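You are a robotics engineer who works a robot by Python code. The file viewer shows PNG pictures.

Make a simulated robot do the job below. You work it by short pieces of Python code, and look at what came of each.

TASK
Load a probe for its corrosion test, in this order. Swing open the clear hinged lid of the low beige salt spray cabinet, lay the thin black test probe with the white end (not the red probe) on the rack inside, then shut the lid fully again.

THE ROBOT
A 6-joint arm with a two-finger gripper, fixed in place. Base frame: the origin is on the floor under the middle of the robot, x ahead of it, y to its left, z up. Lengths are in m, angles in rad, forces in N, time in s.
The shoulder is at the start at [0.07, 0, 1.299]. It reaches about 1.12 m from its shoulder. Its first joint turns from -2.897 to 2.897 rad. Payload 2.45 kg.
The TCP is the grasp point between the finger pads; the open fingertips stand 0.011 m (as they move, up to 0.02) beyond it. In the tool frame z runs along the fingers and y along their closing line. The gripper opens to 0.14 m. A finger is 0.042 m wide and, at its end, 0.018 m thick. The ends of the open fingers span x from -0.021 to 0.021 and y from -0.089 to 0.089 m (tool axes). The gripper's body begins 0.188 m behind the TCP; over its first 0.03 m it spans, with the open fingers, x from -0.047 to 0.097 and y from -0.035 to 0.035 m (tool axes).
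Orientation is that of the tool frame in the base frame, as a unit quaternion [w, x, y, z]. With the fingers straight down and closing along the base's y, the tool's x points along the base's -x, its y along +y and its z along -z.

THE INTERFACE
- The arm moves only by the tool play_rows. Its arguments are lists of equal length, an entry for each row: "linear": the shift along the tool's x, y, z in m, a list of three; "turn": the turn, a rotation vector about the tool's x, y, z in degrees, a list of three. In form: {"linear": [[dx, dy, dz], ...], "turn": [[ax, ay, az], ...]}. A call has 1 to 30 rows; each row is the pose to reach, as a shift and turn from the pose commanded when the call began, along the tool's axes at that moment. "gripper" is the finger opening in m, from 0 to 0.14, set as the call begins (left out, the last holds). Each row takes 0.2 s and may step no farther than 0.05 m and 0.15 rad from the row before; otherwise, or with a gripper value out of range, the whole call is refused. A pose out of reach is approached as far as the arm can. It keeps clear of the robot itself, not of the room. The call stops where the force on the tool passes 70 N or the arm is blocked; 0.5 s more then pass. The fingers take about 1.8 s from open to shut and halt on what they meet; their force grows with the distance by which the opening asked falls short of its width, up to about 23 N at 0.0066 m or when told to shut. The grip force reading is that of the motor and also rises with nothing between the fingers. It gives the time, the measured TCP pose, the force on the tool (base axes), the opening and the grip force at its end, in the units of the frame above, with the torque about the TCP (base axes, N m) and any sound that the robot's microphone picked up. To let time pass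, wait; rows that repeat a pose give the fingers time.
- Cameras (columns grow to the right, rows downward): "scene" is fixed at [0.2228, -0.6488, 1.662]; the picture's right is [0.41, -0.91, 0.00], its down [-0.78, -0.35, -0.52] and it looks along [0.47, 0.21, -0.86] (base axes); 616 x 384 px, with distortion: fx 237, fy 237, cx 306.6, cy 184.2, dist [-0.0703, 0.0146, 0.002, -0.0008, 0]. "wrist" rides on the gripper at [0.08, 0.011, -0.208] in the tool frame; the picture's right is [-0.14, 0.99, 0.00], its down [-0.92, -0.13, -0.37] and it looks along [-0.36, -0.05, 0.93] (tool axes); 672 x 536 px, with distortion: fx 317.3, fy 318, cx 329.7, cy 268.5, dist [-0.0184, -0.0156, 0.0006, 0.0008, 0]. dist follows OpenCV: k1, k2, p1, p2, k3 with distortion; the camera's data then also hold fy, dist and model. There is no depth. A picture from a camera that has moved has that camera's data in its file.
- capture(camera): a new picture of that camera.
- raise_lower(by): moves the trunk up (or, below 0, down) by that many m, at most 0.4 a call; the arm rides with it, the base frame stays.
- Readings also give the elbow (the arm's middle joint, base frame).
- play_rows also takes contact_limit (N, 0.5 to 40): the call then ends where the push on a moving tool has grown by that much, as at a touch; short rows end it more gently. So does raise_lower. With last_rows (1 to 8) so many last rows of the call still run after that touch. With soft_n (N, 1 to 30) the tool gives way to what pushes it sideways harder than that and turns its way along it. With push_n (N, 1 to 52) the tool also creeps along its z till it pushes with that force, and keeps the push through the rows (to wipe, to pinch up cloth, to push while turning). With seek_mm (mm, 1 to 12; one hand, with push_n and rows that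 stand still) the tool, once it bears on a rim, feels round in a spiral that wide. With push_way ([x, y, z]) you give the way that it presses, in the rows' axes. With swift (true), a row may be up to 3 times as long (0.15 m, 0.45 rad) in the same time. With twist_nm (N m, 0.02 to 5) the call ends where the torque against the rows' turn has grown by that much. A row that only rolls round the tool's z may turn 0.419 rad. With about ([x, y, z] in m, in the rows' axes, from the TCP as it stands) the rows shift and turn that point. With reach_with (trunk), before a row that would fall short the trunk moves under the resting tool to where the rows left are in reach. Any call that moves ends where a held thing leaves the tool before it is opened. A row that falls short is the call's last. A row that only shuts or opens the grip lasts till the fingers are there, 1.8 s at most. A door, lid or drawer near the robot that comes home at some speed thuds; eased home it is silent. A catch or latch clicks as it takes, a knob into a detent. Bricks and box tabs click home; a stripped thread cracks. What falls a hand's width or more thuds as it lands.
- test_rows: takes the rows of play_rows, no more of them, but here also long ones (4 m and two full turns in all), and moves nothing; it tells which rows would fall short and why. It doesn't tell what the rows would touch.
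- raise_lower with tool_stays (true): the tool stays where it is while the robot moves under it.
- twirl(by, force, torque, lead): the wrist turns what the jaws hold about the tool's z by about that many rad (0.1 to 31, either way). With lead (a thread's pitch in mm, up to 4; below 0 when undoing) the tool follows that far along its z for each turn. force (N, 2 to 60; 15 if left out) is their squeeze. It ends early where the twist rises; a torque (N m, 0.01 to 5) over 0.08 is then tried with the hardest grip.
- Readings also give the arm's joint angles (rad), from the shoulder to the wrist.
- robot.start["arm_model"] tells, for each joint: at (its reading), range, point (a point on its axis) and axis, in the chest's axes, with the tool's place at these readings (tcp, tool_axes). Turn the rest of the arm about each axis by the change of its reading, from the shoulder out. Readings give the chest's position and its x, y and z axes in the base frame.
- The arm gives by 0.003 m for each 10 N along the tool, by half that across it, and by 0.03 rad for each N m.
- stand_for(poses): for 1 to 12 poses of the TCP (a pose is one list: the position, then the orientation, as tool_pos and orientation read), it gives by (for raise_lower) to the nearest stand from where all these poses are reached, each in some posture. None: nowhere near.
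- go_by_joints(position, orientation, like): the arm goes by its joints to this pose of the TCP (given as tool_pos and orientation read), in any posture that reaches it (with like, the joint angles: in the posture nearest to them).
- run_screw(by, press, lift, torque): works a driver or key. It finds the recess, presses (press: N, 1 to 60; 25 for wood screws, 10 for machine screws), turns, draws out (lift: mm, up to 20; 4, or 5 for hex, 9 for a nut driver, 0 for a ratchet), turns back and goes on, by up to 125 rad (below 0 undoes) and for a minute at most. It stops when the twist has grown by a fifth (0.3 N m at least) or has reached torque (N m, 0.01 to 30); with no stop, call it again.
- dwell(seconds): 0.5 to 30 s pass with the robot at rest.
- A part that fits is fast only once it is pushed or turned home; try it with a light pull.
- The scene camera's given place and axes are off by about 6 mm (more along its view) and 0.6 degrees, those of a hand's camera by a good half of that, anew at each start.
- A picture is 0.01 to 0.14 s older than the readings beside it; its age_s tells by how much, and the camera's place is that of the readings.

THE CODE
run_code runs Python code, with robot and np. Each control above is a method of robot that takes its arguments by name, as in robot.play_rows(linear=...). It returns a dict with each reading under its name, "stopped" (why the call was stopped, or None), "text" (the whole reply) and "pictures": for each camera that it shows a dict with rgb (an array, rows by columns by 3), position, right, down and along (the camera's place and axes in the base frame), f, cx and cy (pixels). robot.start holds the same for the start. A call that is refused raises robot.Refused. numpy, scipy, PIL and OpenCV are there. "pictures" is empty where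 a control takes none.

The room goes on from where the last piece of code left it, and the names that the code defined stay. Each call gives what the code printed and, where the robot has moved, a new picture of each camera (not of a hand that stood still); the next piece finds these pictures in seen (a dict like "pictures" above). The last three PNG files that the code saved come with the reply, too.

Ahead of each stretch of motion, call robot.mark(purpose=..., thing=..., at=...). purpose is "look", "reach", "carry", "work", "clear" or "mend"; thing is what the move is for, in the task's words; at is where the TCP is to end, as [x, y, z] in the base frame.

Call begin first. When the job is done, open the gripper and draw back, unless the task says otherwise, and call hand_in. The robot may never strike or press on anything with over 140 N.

Request:
begin()

```text
The code runs in /workdir/runs/start0.
time_s: 0.0
tool_pos: [0.2507, -0.3852, 1.3836]
orientation: [0.001, 0.0, 1.0, 0.0]
contact_force: [-0.3, 0.1, -0.1]
moment: [0.02, -0.03, 0.03]
width: 0.1399
grip_force: 0.1
joint angles: [1.133, 0.0, 0.0, 1.707, 0.0, 1.436, -1.133]
elbow: [0.0854, -0.0363, 1.7159]
trunk travel left (down, up): [-0.109, 0.121]
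chest position: [0.0395, 0.0001, 1.2997]
chest axes: [[1.0, 0.0, 0.0], [0.0, 1.0, 0.0], [0.0, 0.0, 1.0]]
at 0 s; pictures: scene, wrist
```

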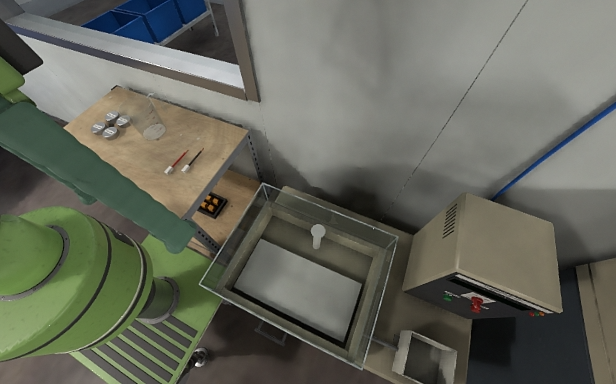

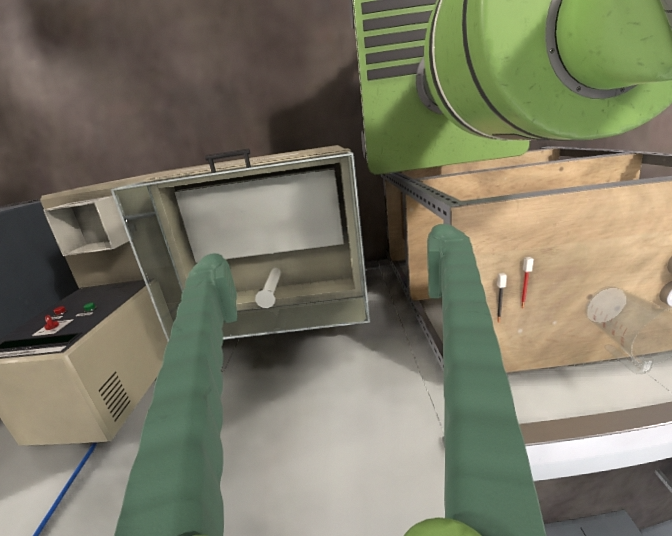

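```python
import cv2, pprint
from PIL import Image
S=robot.start
for k,v in S.items():
    if k!='pictures': print(k, v)
for c,p in S['pictures'].items():
    print(c,{k:v for k,v in p.items() if k!='rgb'})
    im=Image.fromarray(p['rgb']); im.resize((im.width*3,im.height*3),Image.LANCZOS).save(f'{c}_0.png')
```

```text
stopped None
text time_s: 0.0
tool_pos: [0.2507, -0.3852, 1.3836]
orientation: [0.001, 0.0, 1.0, 0.0]
contact_force: [-0.3, 0.1, -0.1]
moment: [0.02, -0.03, 0.03]
width: 0.1399
grip_force: 0.1
joint angles: [1.133, 0.0, 0.0, 1.707, 0.0, 1.436, -1.133]
elbow: [0.0854, -0.0363, 1.7159]
trunk travel left (down, up): [-0.109, 0.121]
chest position: [0.0395, 0.0001, 1.2997]
chest axes: [[1.0, 0.0, 0.0], [0.0, 1.0, 0.0], [0.0, 0.0, 1.0]]
time_s 0.0
tool_pos [0.2507, -0.3852, 1.3836]
orientation [0.001, 0.0, 1.0, 0.0]
contact_force [-0.3, 0.1, -0.1]
moment [0.02, -0.03, 0.03]
width 0.1399
grip_force 0.1
joint angles [1.133, 0.0, 0.0, 1.707, 0.0, 1.436, -1.133]
elbow [0.0854, -0.0363, 1.7159]
trunk travel left (down, up) [-0.109, 0.121]
chest position [0.0395, 0.0001, 1.2997]
chest axes [[1.0, 0.0, 0.0], [0.0, 1.0, 0.0], [0.0, 0.0, 1.0]]
arm_model {'at': [1.13202, -0.0007, 0.0, 1.70658, -0.00017, 1.43571, -1.13185], 'range': [[-2.86234, 2.86234], [-1.46608, 2.05949], [0.0, 0.0], [0.03491, 2.56563], [-2.86234, 2.86234], [-2.00713, 2.00713], [-3.00197, 3.00197]], 'point': [[0.03, 0.0, -0.175], [0.03, 0.0, 0.0], [0.03, 0.0001, 0.1248], [0.0469, -0.036, 0.416], [0.1009, -0.1511, 0.4392], [0.2109, -0.3853, 0.404], [0.2109, -0.3853, 0.334]], 'axis': [[0.0, 0.0, -1.0], [0.9052, 0.4249, 0.0], [0.0, 0.0, 0.0], [0.9052, 0.4249, 0.0], [0.421, -0.897, -0.1347], [0.9052, 0.4249, -0.0001], [-0.0001, -0.0001, -1.0]], 'slides': [False, False, False, False, False, False, False],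 'tcp': [0.2108, -0.3854, 0.084], 'tool_axes': [[-1.0, 0.0001, 0.0001], [0.0001, 1.0, -0.0001], [-0.0001, -0.0001, -1.0]]}
scene {'position': array([ 0.2228, -0.6488,  1.662 ]), 'right': array([ 0.4132, -0.9106,  0.    ]), 'down': array([-0.779 , -0.3535, -0.5179]), 'along': array([ 0.4716,  0.214 , -0.8555]), 'f': 237.0, 'cx': 306.6, 'cy': 184.2, 'fy': 237.0, 'dist': array([-0.0703,  0.0146,  0.002 , -0.0008,  0.    ]), 'model': 'radial', 'age_s': 0.038}
wrist {'position': array([ 0.171 , -0.3728,  1.5915]), 'right': array([ 0.1381,  0.9904, -0.0014]), 'down': array([ 0.9208, -0.1279,  0.3685]), 'along': array([ 0.3648, -0.0522, -0.9296]), 'f': 317.3, 'cx': 329.7, 'cy': 268.5, 'fy': 318.0, 'dist': array([-0.0184, -0.0156,  0.0006,  0.0008,  0.    ]), 'model': 'radial', 'age_s': 0.018}
at 0 s; pictures: scene_0.png
```

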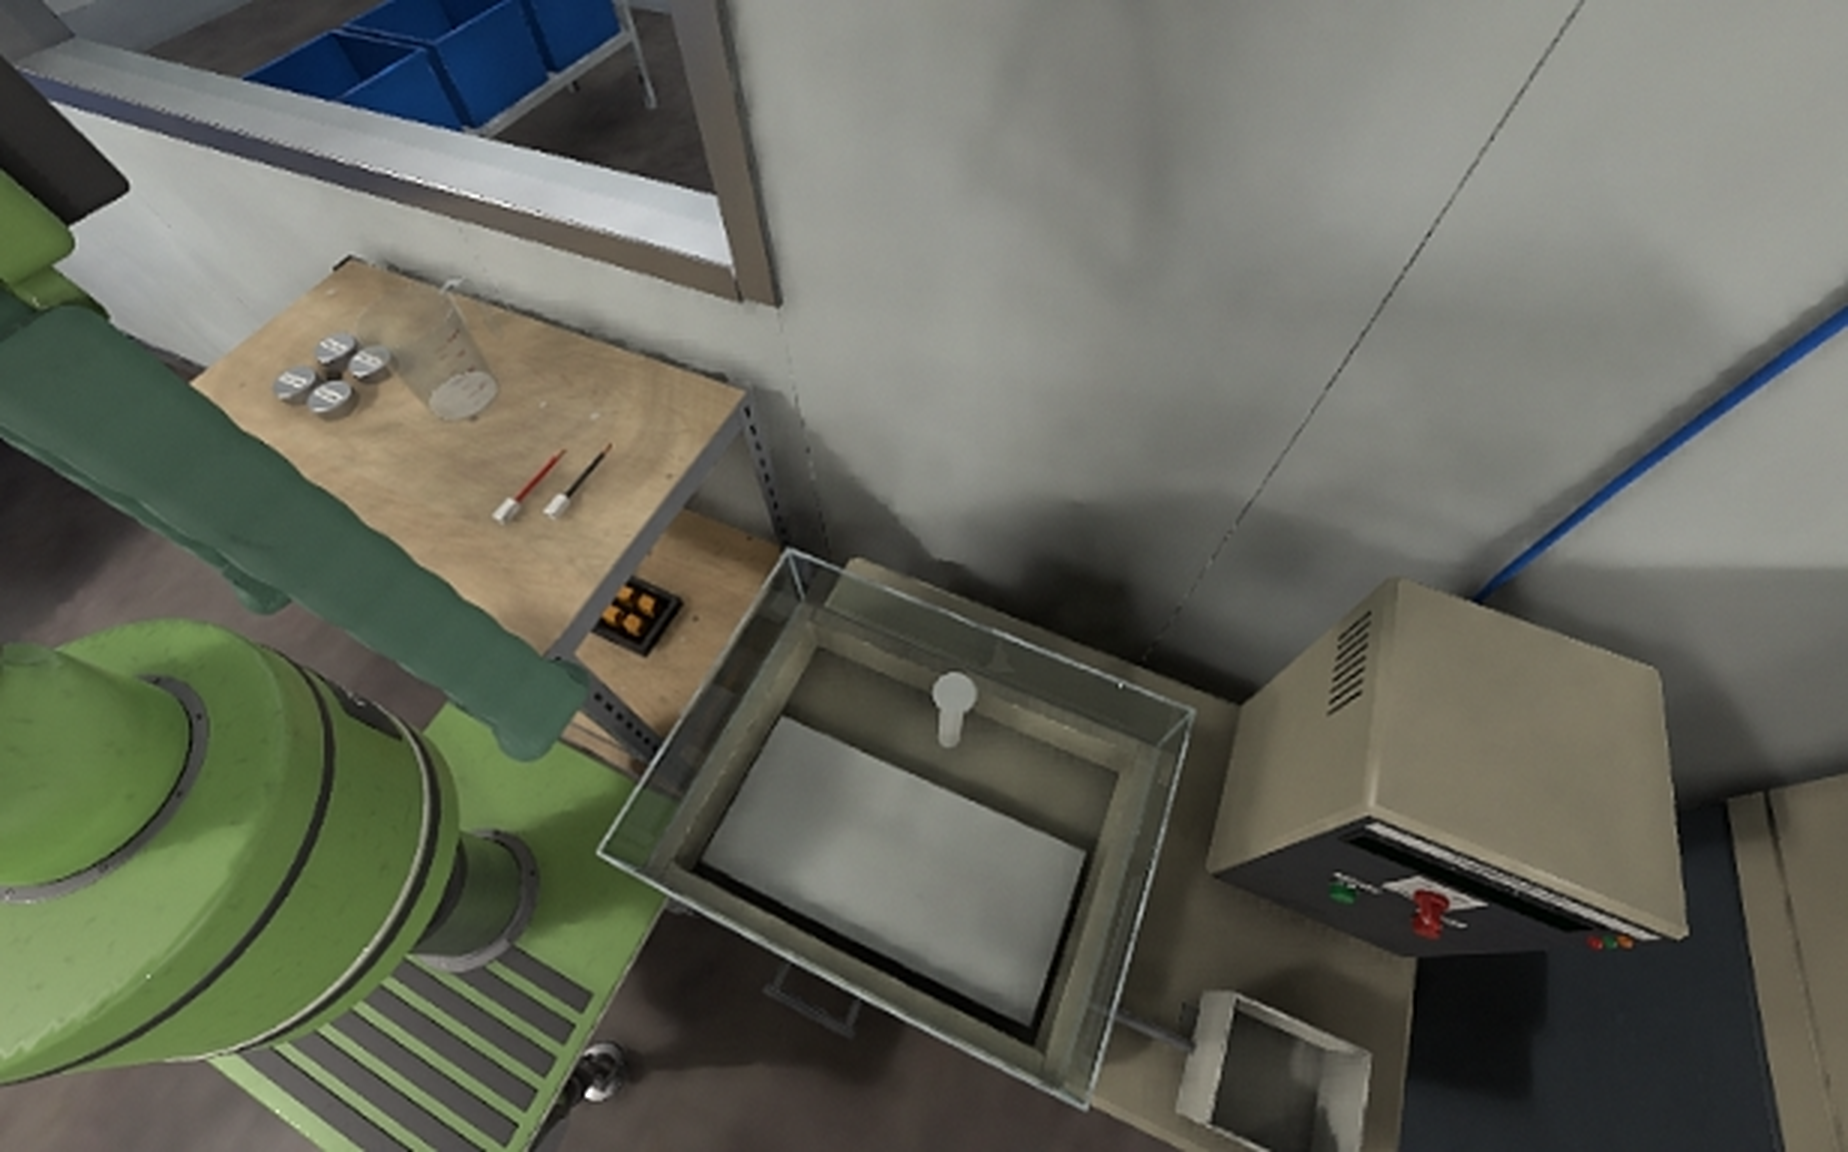

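View /workdir/runs/start0/wrist_0.png

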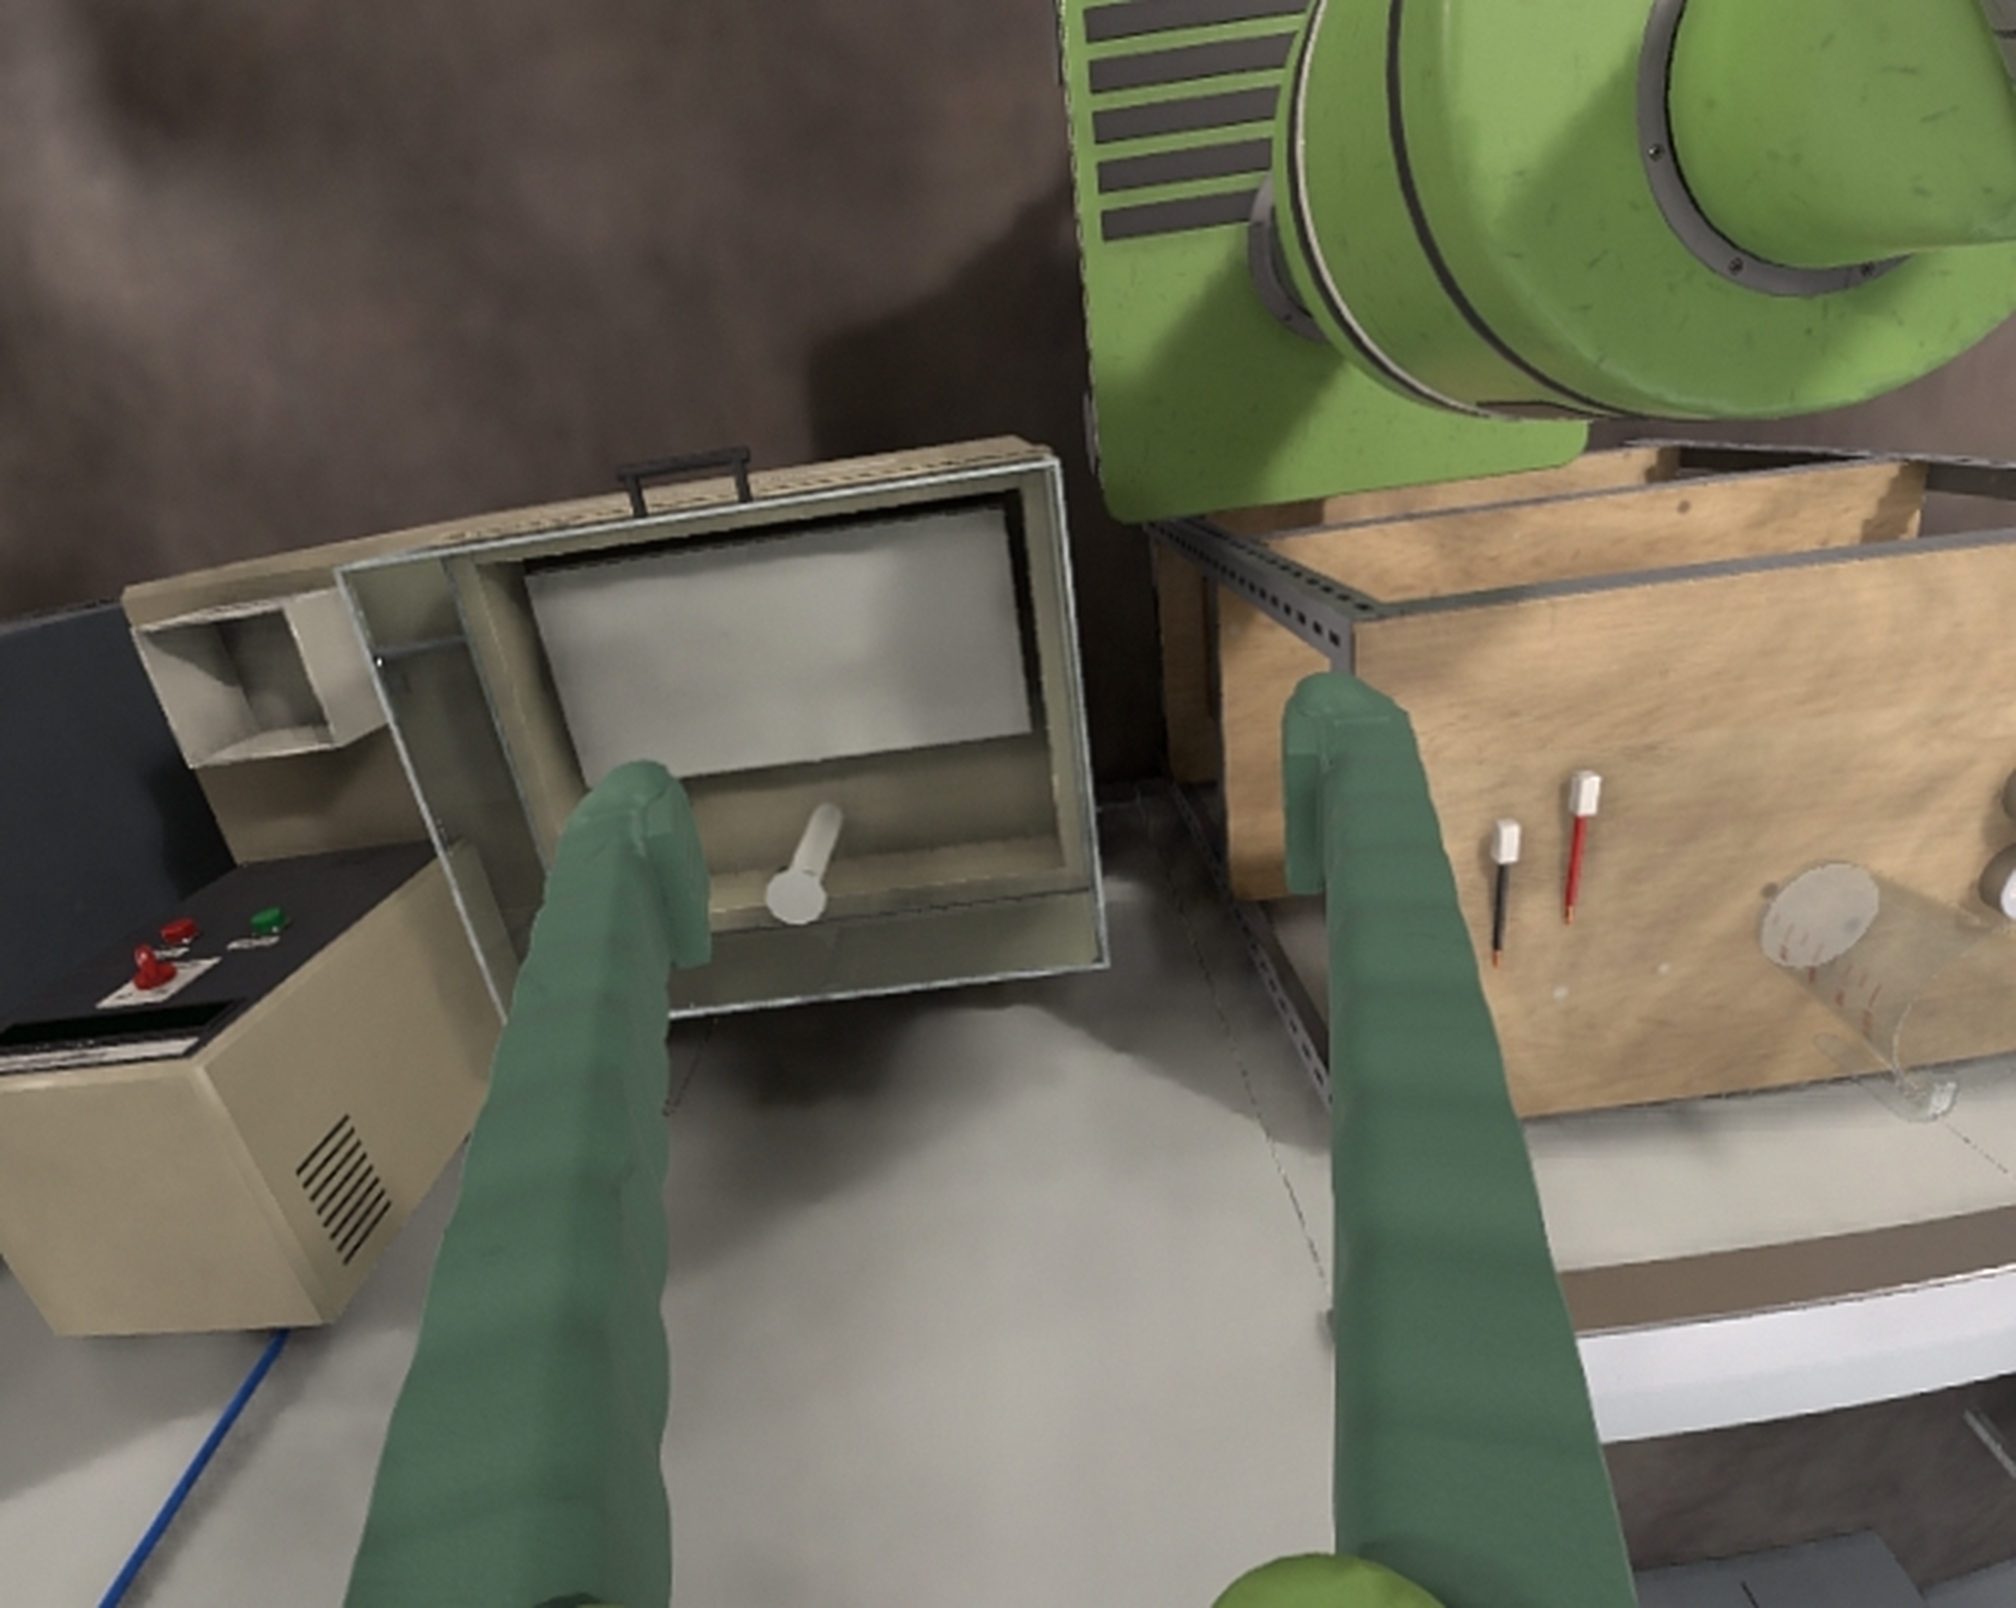

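```python
from scipy.spatial.transform import Rotation as Rot
def K(p): return np.array([[p['f'],0,p['cx']],[0,p.get('fy',p['f']),p['cy']],[0,0,1.]])
def Rc(p): return np.array([p['right'],p['down'],p['along']]).T
def ray(p,uv):
    x=cv2.undistortPointsIter(np.array([[uv]],float),K(p),np.array(p['dist'],float),None,None,(3,100,1e-10))[0,0]
    d=Rc(p)@np.array([x[0],x[1],1]); return np.array(p['position'],float),d/np.linalg.norm(d)
def proj(p,X):
    X=np.atleast_2d(np.array(X,float)); Xc=(X-p['position'])@Rc(p)
    return cv2.projectPoints(Xc,np.zeros(3),np.zeros(3),K(p),np.array(p['dist'],float))[0][:,0]
def tri(obs):
    A=np.zeros((3,3));b=np.zeros(3);rs=[ray(p,uv) for p,uv in obs]
    for o,d in rs:
        M=np.eye(3)-np.outer(d,d);A+=M;b+=M@o
    X=np.linalg.solve(A,b)
    return X,[round(float(np.linalg.norm(np.cross(X-o,d))),4) for o,d in rs]
def onz(p,uv,z):
    o,d=ray(p,uv); return o+d*(z-o[2])/d[2]
def crop(p,box,s,name,pts=None,gain=1):
    x0,y0,x1,y1=box
    a=np.clip(p['rgb'].astype(float)*gain,0,255).astype(np.uint8)
    im=cv2.resize(a[y0:y1,x0:x1],None,fx=s,fy=s,interpolation=cv2.INTER_CUBIC)
    im=np.ascontiguousarray(im)
    if pts is not None:
        for u,v in pts:
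            cv2.circle(im,(int(round((u-x0+.5)*s-.5)),int(round((v-y0+.5)*s-.5))),3,(255,0,255),-1)
    Image.fromarray(im).save(name)
sc0=S['pictures']['scene'];wr0=S['pictures']['wrist']
f3=lambda u,v:((u+.5)/3-.5,(v+.5)/3-.5)
np.set_printoptions(precision=4,suppress=True)
pairs={'lid top front-left':((600,853),(1057,459)),
'lid top back-left':((787,550),(1107,964)),
'lid top front-right':((1087,1107),(338,570)),
'rack fl':((701,862),(1003,507)),
'rack bl':((783,716),(1030,732)),
'rack fr':((1031,1028),(527,577)),
'tower top':((954,692),(796,896)),
'handle L':((767,988),(749,454)),
'handle R':((853,1034),(617,472)),
'blk white':((557,505),(1505,840)),
'blk tip':((610,445),(1496,965)),
'red white':((506,510),(1585,791)),
'red tip':((564,451),(1568,923)),
'ctl top fl':((1372,808),(197,1065)),
'ctl top bl':((1398,578),(328,1322)),
'table fr':((556,655),(1353,622)),
}
for k,(a,b) in pairs.items():
    print(k,*tri([(sc0,f3(*a)),(wr0,f3(*b))]))
crop(sc0,(185,170,425,384),6,'a.png',gain=1.4)
crop(wr0,(90,130,390,350),5,'b.png',gain=1.3)
```

```text
lid top front-left [ 0.1905 -0.3355  0.963 ] [0.003, 0.003]
lid top back-left [ 0.541  -0.3398  0.9848] [0.0024, 0.0024]
lid top front-right [ 0.1922 -0.81    0.9628] [0.0012, 0.0012]
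rack fl [ 0.2255 -0.3726  0.7962] [0.0041, 0.0041]
rack bl [ 0.4132 -0.3743  0.8035] [0.0033, 0.0033]
rack fr [ 0.2272 -0.7745  0.7858] [0.002, 0.002]
tower top [ 0.4833 -0.5701  0.9293] [0.0008, 0.0008]
handle L [ 0.1603 -0.5297  0.9432] [0.0031, 0.0031]
handle R [ 0.1602 -0.6147  0.949 ] [0.0017, 0.0017]
blk white [ 0.4848 -0.0516  0.9777] [0.0021, 0.0021]
blk tip [ 0.5873 -0.0519  0.9769] [0.0024, 0.0024]
red white [0.4532 0.0004 0.9796] [0.0028, 0.0028]
red tip [ 0.5566 -0.0025  0.9777] [0.004, 0.004]
ctl top fl [ 0.4654 -0.9226  1.1061] [0.0007, 0.0007]
ctl top bl [ 0.679  -0.9167  1.1174] [0.0001, 0.0001]
table fr [ 0.3366 -0.1319  0.9071] [0.0024, 0.0024]
at 0 s; pictures: a.png, b.png
```

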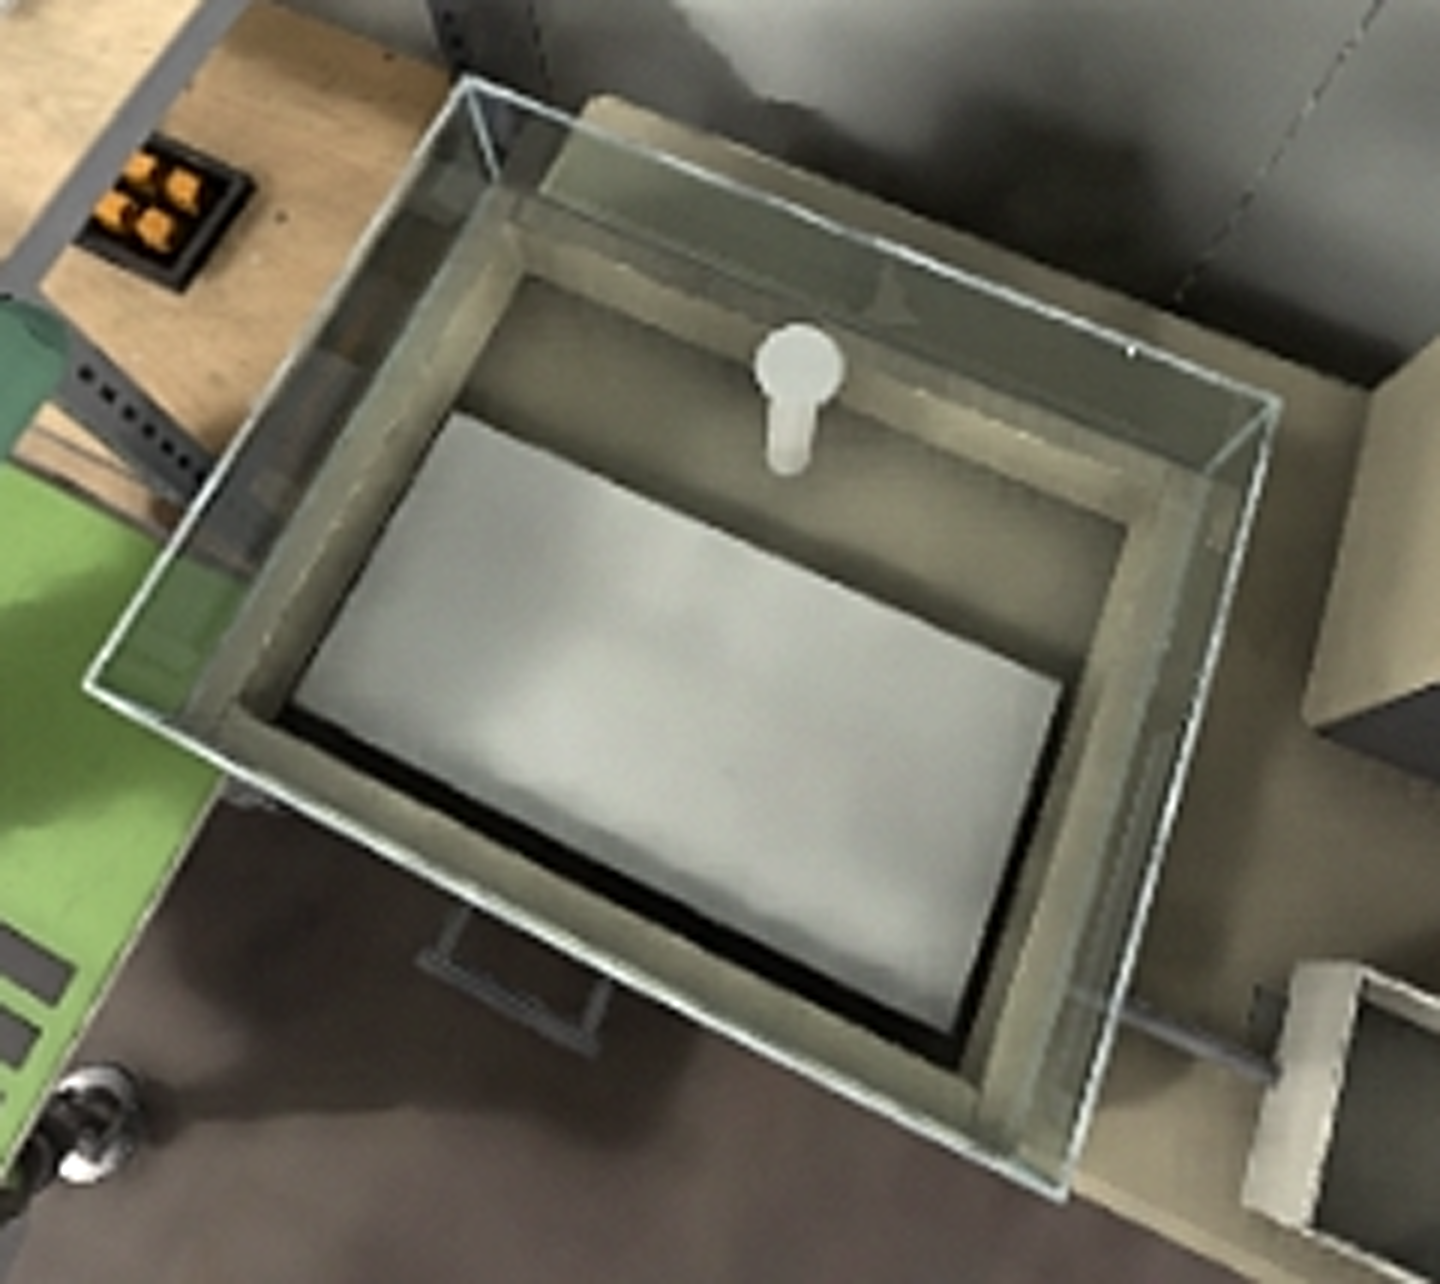

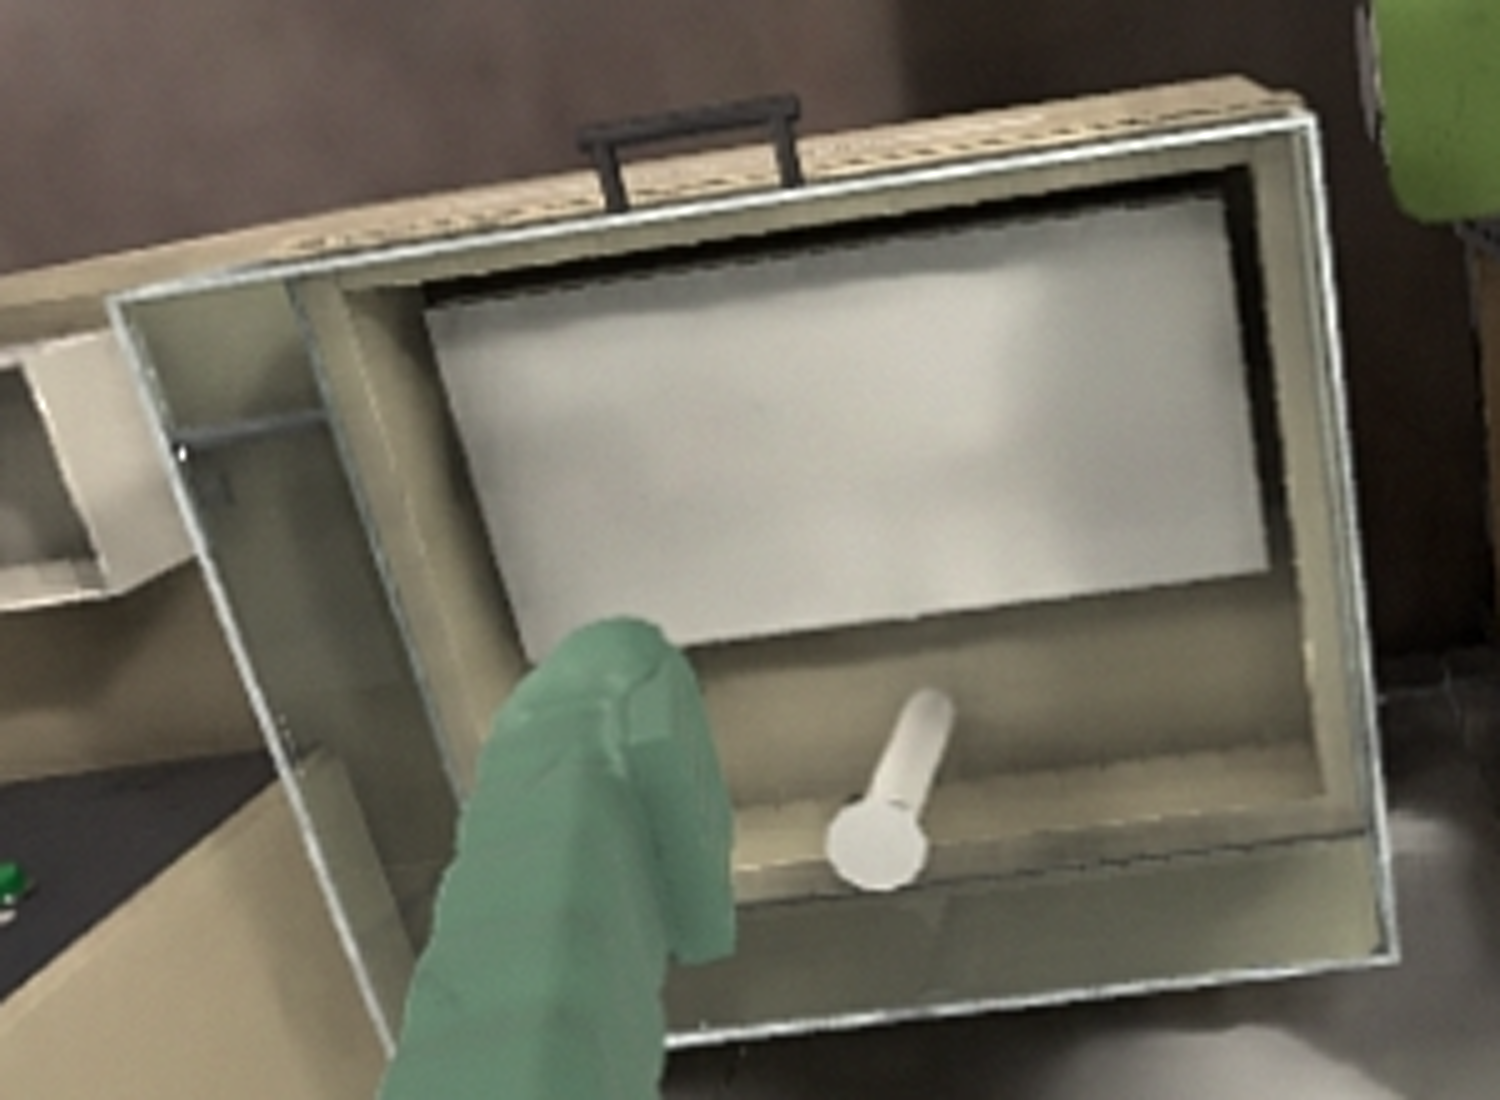

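```python
ca=lambda u,v:(185+(u+.5)/6-.5,170+(v+.5)/6-.5)
cb=lambda u,v:(90+(u+.5)/5-.5,130+(v+.5)/5-.5)
P={'lid top fl':((88,686),(1311,118)),'lid top bl':((467,80),(1395,957)),'lid top fr':((1063,1196),(112,301)),
'lid bottom bl':((499,183),(1369,829)),'lid bottom fr':((1012,1160),(291,285)),
'inner rim fl':((240,706),(1254,166)),'inner rim bl':((519,232),(1326,796)),'inner rim fr':((978,1086),(346,294)),
'rack fl':((293,704),(1220,196)),'rack bl':((457,411),(1267,569)),'rack fr':((953,1035),(426,313)),
'hL':((421,957),(800,105)),'hR':((598,1047),(580,140)),'postL':((440,962),(783,108)),'postR':((585,1036),(604,136)),
'tower':((799,367),(877,843)),'towerbase':((787,457),(932,707))}
for k,(a,b) in P.items():
    print(k,*tri([(sc0,ca(*a)),(wr0,cb(*b))]))
crop(sc0,(245,310,300,355),20,'a.png',gain=2.2)
crop(wr0,(198,140,260,182),20,'b.png',gain=1.8)
```

```text
lid top fl [ 0.1908 -0.3364  0.9679] [0.0034, 0.0034]
lid top bl [ 0.5431 -0.3397  0.9819] [0.0022, 0.0022]
lid top fr [ 0.1919 -0.8089  0.9656] [0.0015, 0.0015]
lid bottom bl [ 0.5447 -0.3388  0.8525] [0.0022, 0.0022]
lid bottom fr [ 0.1961 -0.809   0.8417] [0.0077, 0.0077]
inner rim fl [ 0.2124 -0.3564  0.8271] [0.0041, 0.0041]
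inner rim bl [ 0.5294 -0.3593  0.8331] [0.0049, 0.0049]
inner rim fr [ 0.2111 -0.7866  0.8343] [0.0008, 0.0008]
rack fl [ 0.2257 -0.3736  0.7987] [0.0039, 0.0039]
rack bl [ 0.4137 -0.3739  0.8022] [0.0025, 0.0025]
rack fr [ 0.2276 -0.774   0.7895] [0.0017, 0.0017]
hL [ 0.1597 -0.5287  0.9448] [0.0031, 0.0031]
hR [ 0.1611 -0.615   0.948 ] [0.0019, 0.0019]
postL [ 0.1604 -0.5366  0.9396] [0.0025, 0.0025]
postR [ 0.1613 -0.6078  0.9409] [0.0015, 0.0015]
tower [ 0.4832 -0.5706  0.9278] [0.0013, 0.0013]
towerbase [ 0.4815 -0.5702  0.7645] [0.0007, 0.0007]
at 0 s; pictures: a.png, b.png
```

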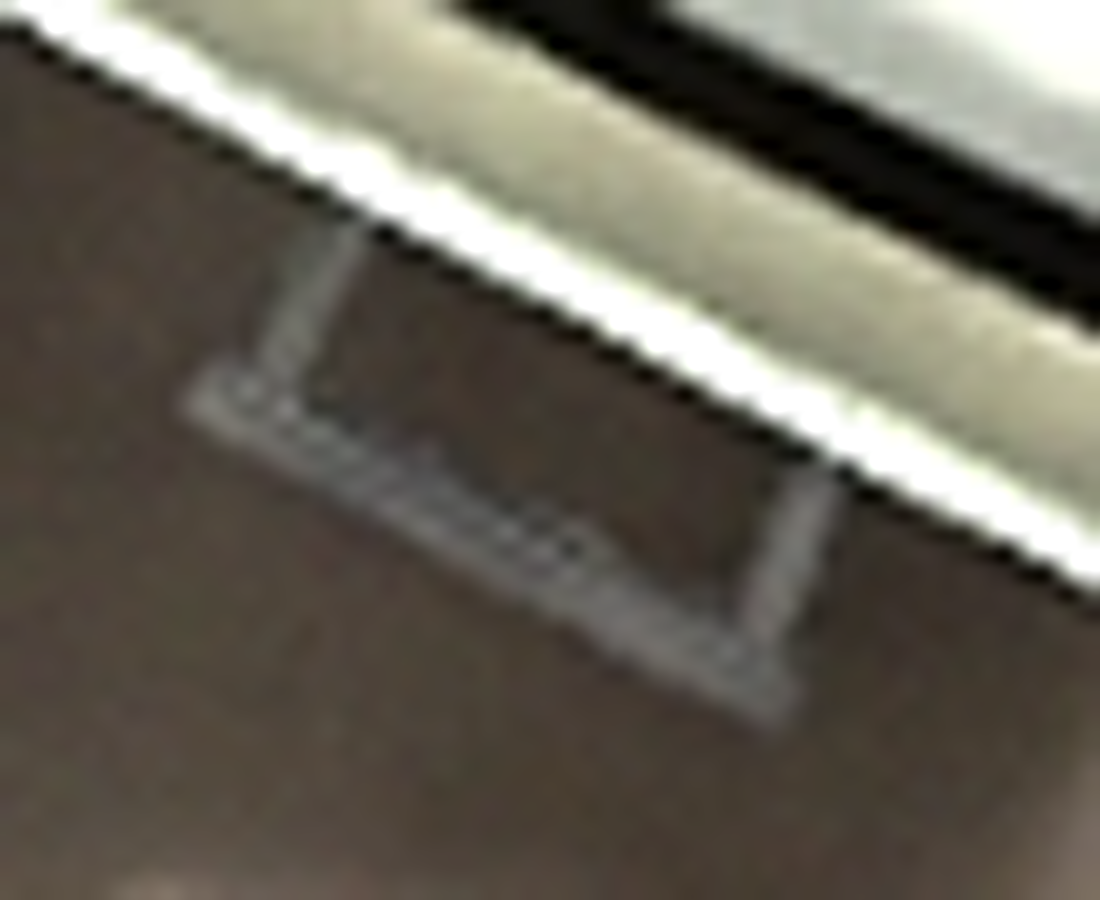

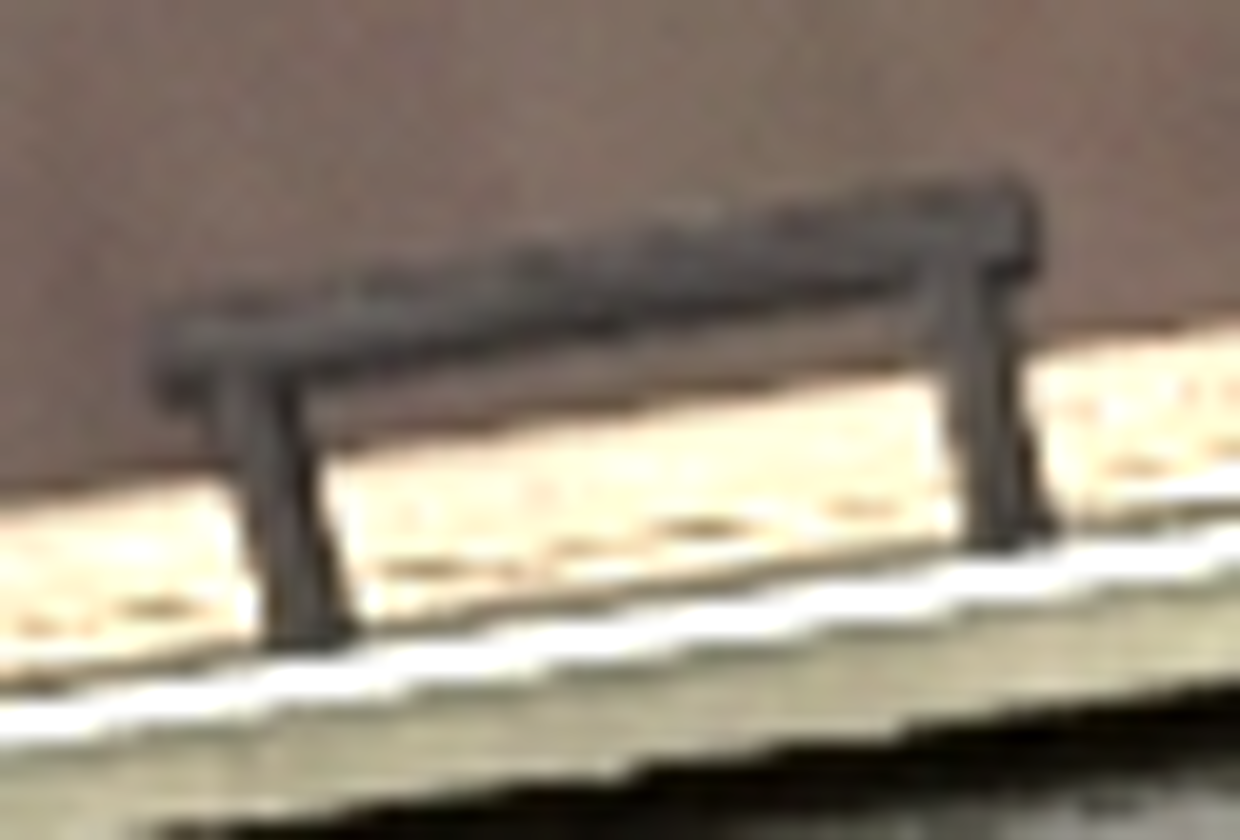

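```python
from scipy.optimize import least_squares
from scipy.spatial.transform import Slerp
AM=S['arm_model']
def fk(q,chest=np.array(S['chest position'])):
    R=np.eye(3);t=np.zeros(3);pts=[]
    for i in range(7):
        a=np.array(AM['axis'][i]);p=np.array(AM['point'][i]);pts.append(R@p+t+chest)
        if np.linalg.norm(a)<.5: continue
        Ri=Rot.from_rotvec(a/np.linalg.norm(a)*(q[i]-AM['at'][i])).as_matrix()
        t=t+R@(p-Ri@p);R=R@Ri
    return R@np.array(AM['tcp'])+t+chest,R@np.array(AM['tool_axes']).T,pts
def ik(p,R,q0,chest=np.array(S['chest position'])):
    idx=[0,1,3,4,5,6]
    def f(x):
        q=np.zeros(7);q[idx]=x;pp,RR,_=fk(q,chest)
        return np.r_[pp-p,0.3*Rot.from_matrix(RR@R.T).as_rotvec()]
    r=least_squares(f,np.array(q0)[idx]);q=np.zeros(7);q[idx]=r.x
    return q,np.linalg.norm(r.fun)
def q2R(q): return Rot.from_quat([q[1],q[2],q[3],q[0]]).as_matrix()
def R2q(R): x=Rot.from_matrix(R).as_quat(); return [x[3],x[0],x[1],x[2]]
def Rp(phi,s):
    phi=np.radians(phi);z=np.array([np.cos(phi),0,-np.sin(phi)]);x=np.array([0,s,0.]);return np.array([x,np.cross(z,x),z]).T
H=np.array([0.545,-0.572,0.845]);B0=np.array([0.159,-0.572,0.94])
def bar(a): return H+Rot.from_rotvec([0,np.radians(a),0]).apply(B0-H)
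p0=np.array(S['tool_pos']);R0=q2R(S['orientation'])
for s in (1,-1):
    q=np.array(S['joint angles']);print('s',s)
    R1=Rp(30,s);p1=B0-0.08*R1[:,2]
    sl=Slerp([0,1],Rot.from_matrix([R0,R1]))
    for t in np.linspace(0,1,7):
        q,e=ik(p0+(p1-p0)*t,sl(t).as_matrix(),q);print(round(t,2),q,round(e,4))
    for a in range(0,101,10):
        q,e=ik(bar(a),Rp(30+0.28*a,s),q);print(a,bar(a),q,round(e,4),fk(q)[2][5])
# wall
print(onz(sc0,f3(747,388),0.968),onz(sc0,f3(556,655),0.968),onz(wr0,f3(1353,622),0.968),onz(wr0,f3(1100,785),0))
```

```text
s 1
0.0 [ 1.1325 -0.0011  0.      1.7073  0.0018  1.4346 -1.1327] 0.0
0.17 [ 1.3416  0.1164  0.      1.7613  0.1795  1.349  -1.1525] 0.0
0.33 [ 1.5207  0.2747  0.      1.7801  0.3482  1.2919 -1.1755] 0.0
0.5 [ 1.6719  0.4647  0.      1.7593  0.5083  1.2649 -1.1882] 0.0
0.67 [ 1.7991  0.6751  0.      1.6987  0.6605  1.2667 -1.1783] 0.0
0.83 [ 1.9053  0.8954  0.      1.6012  0.8065  1.2915 -1.1358] 0.0
1.0 [ 1.9929  1.1175  0.      1.4716  0.9505  1.3291 -1.0552] 0.0
0 [ 0.159 -0.572  0.94 ] [ 1.8877  1.1636  0.      1.5245  1.0596  1.2333 -1.1139] 0.0 [-0.1181 -0.5721  1.1001]
10 [ 0.1814 -0.572   1.0056] [ 1.8389  0.9914  0.      1.6376  1.0549  1.1995 -1.0385] 0.0 [-0.0876 -0.5721  1.179 ]
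20 [ 0.2148 -0.572   1.0663] [ 1.7691  0.8368  0.      1.7118  1.0492  1.1667 -0.9324] 0.0 [-0.0454 -0.5721  1.2526]
30 [ 0.2582 -0.572   1.1203] [ 1.6789  0.7066  0.      1.7465  1.0375  1.1309 -0.7979] 0.0 [ 0.0075 -0.5721  1.3191]
40 [ 0.3104 -0.572   1.1659] [ 1.5707  0.6089  0.      1.7412  1.0139  1.0895 -0.6391] 0.0 [ 0.0696 -0.5721  1.3767]
50 [ 0.3697 -0.572   1.2018] [ 1.4492  0.5509  0.      1.6963  0.9722  1.0439 -0.4611] 0.0 [ 0.1395 -0.5721  1.4241]
60 [ 0.4343 -0.572   1.2268] [ 1.3215  0.5367  0.      1.6133  0.9082  0.9999 -0.2697] 0.0 [ 0.2153 -0.5721  1.4601]
70 [ 0.5023 -0.572   1.2402] [ 1.1957  0.567   0.      1.4933  0.822   0.9672 -0.0711] 0.0 [ 0.2949 -0.5721  1.4839]
80 [ 0.5715 -0.572   1.2416] [1.0787 0.6398 0.     1.3356 0.7186 0.9559 0.1275] 0.0 [ 0.3763 -0.5721  1.4952]
90 [ 0.64  -0.572  1.231] [0.9752 0.754  0.     1.1342 0.607  0.9759 0.3189] 0.0 [ 0.4574 -0.5721  1.4938]
100 [ 0.7056 -0.572   1.2086] [0.8869 0.9163 0.     0.8651 0.4958 1.0417 0.4991] 0.0 [ 0.5361 -0.5721  1.4801]
s -1
0.0 [ 1.1325 -0.0011  0.      1.7073  0.0018  1.4346 -1.1327] 0.0
0.17 [ 1.2981 -0.0552  0.      1.9569  0.1292  1.0876 -1.5856] 0.0
0.33 [ 1.5048 -0.0007  0.      2.1306  0.4257  0.8322 -2.2422] 0.0
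0.5 [ 1.7064  0.1881  0.      2.1872  0.8225  0.777  -3.0383] 0.0
0.67 [ 1.8591  0.4732  0.      2.0951  1.0358  0.9003 -3.6559] 0.0
0.83 [ 1.9512  0.7897  0.      1.8551  1.0358  1.0927 -4.0111] 0.0
1.0 [ 1.9931  1.1176  0.      1.4719  0.9504  1.3289 -4.1972] 0.0
0 [ 0.159 -0.572  0.94 ] [ 1.8879  1.1637  0.      1.5248  1.0595  1.2331 -4.256 ] 0.0 [-0.1182 -0.5719  1.0999]
10 [ 0.1814 -0.572   1.0056] [ 1.8391  0.9915  0.      1.6379  1.0549  1.1994 -4.1806] 0.0 [-0.0877 -0.5719  1.1789]
20 [ 0.2148 -0.572   1.0663] [ 1.7693  0.8368  0.      1.7122  1.0492  1.1666 -4.0745] 0.0 [-0.0455 -0.5719  1.2525]
30 [ 0.2582 -0.572   1.1203] [ 1.6791  0.7065  0.      1.747   1.0376  1.1308 -3.9401] 0.0 [ 0.0074 -0.5719  1.319 ]
40 [ 0.3104 -0.572   1.1659] [ 1.5709  0.6088  0.      1.7418  1.014   1.0894 -3.7813] 0.0 [ 0.0695 -0.5719  1.3766]
50 [ 0.3697 -0.572   1.2018] [ 1.4493  0.5507  0.      1.697   0.9723  1.0437 -3.6033] 0.0 [ 0.1394 -0.5719  1.424 ]
60 [ 0.4343 -0.572   1.2268] [ 1.3216  0.5365  0.      1.614   0.9084  0.9997 -3.4118] 0.0 [ 0.2152 -0.5719  1.46  ]
70 [ 0.5023 -0.572   1.2402] [ 1.1958  0.5667  0.      1.4941  0.8222  0.9669 -3.2132] 0.0 [ 0.2948 -0.5719  1.4839]
80 [ 0.5715 -0.572   1.2416] [ 1.0788  0.6394  0.      1.3366  0.7189  0.9555 -3.0145] 0.0 [ 0.3762 -0.5719  1.4951]
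90 [ 0.64  -0.572  1.231] [ 0.9752  0.7535  0.      1.1353  0.6073  0.9754 -2.8232] 0.0 [ 0.4573 -0.5719  1.4937]
100 [ 0.7056 -0.572   1.2086] [ 0.8869  0.9156  0.      0.8667  0.4961  1.0409 -2.643 ] 0.0 [ 0.5359 -0.5719  1.48  ]
[ 0.7458 -0.1555  0.968 ] [ 0.3296 -0.1726  0.968 ] [ 0.3196 -0.1541  0.968 ] [ 0.7817 -0.2625  0.    ]
at 0 s; pictures: none, as the robot has not moved
```

```python
st={'p':p0.copy(),'R':R0.copy(),'r':S}
def rows(poses):
    p,R=st['p'],st['R']
    return dict(linear=[(R.T@(np.array(a)-p)).tolist() for a,b in poses],turn=[np.degrees(Rot.from_matrix(R.T@b).as_rotvec()).tolist() for a,b in poses])
def play(poses,quiet=False,**kw):
    r=robot.play_rows(**rows(poses),**kw);st['r']=r
    pm=np.array(r['tool_pos']);Rm=q2R(r['orientation'])
    if r['stopped'] or 'soft_n' in kw or 'push_n' in kw: st['p'],st['R']=pm,Rm
    else: st['p'],st['R']=np.array(poses[-1][0],float),poses[-1][1]
    if not quiet: print(r['text']);print('err',pm-poses[-1][0],np.degrees(Rot.from_matrix(Rm@poses[-1][1].T).as_rotvec()))
    return r
def ease(n,r=0.25):
    t=np.linspace(0,1,2001);v=np.minimum(1,np.minimum(t,1-t)/r);s=np.cumsum(v);s/=s[-1]
    return np.interp(np.arange(1,n+1)/n,t,s)
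def line(p1,R1,n):
    sl=Slerp([0,1],Rot.from_matrix([st['R'],R1]))
    return [(st['p']+(np.array(p1)-st['p'])*t,sl(t).as_matrix()) for t in ease(n)]
R1=Rp(25,1);p1=B0-0.085*R1[:,2]
ps=line(p1,R1,19)
print(robot.test_rows(**rows(ps))['text'])
robot.mark(purpose='reach',thing='handle of the clear hinged lid',at=p1.tolist())
r=play(ps,gripper=0.05)
```

```text
every row is in reach
time_s: 4.3
tool_pos: [0.0804, -0.5738, 0.9756]
orientation: [0.382, 0.596, 0.596, 0.379]
contact_force: [-0.7, -0.1, 0.8]
moment: [-0.02, 0.01, -0.04]
width: 0.0495
grip_force: 0.1
joint angles: [2.026, 1.192, 0.0, 1.396, 0.97, 1.419, -1.077]
elbow: [-0.1067, -0.3648, 1.4152]
joints allow a turn about the tool's z of: [4.014, -1.92]
trunk travel left (down, up): [-0.109, 0.121]
chest position: [0.0396, 0.0002, 1.2997]
chest axes: [[1.0, 0.0, -0.0001], [0.0, 1.0, -0.0001], [0.0001, 0.0001, 1.0]]
err [-0.0016 -0.0018 -0.0003] [-0.205  -0.1102 -0.1306]
at 4 s; pictures: scene, wrist
```

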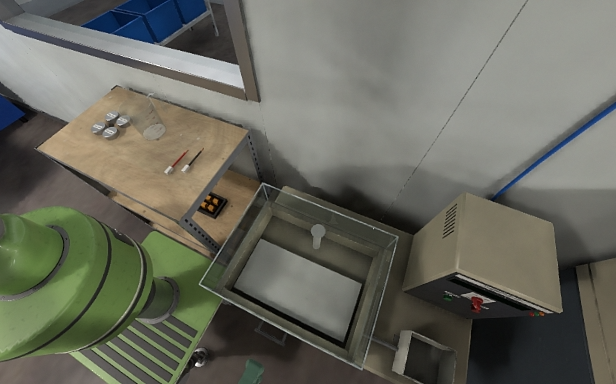

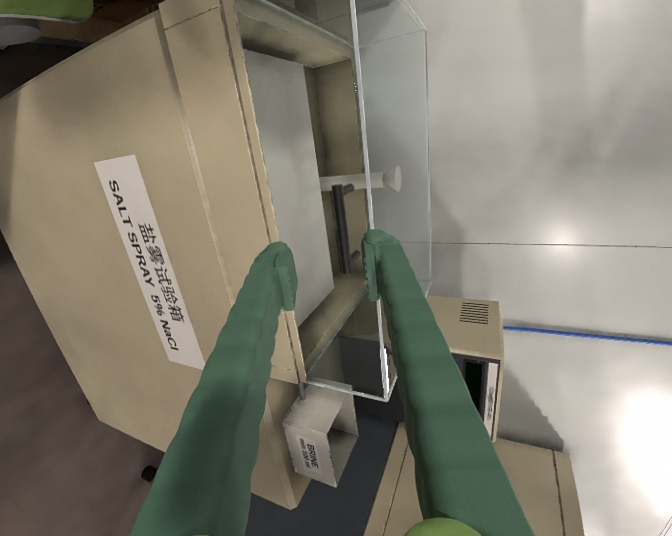

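```python
wr1=seen['wrist'];sc1=seen['scene']
crop(wr1,(300,160,420,290),10,'a.png',gain=1.3)
crop(wr1,(220,0,450,130),7,'b.png',gain=1.2)
crop(wr1,(270,250,450,420),7,'c.png',gain=1.2)
```

```text
at 4 s; pictures: a.png, b.png, c.png
```

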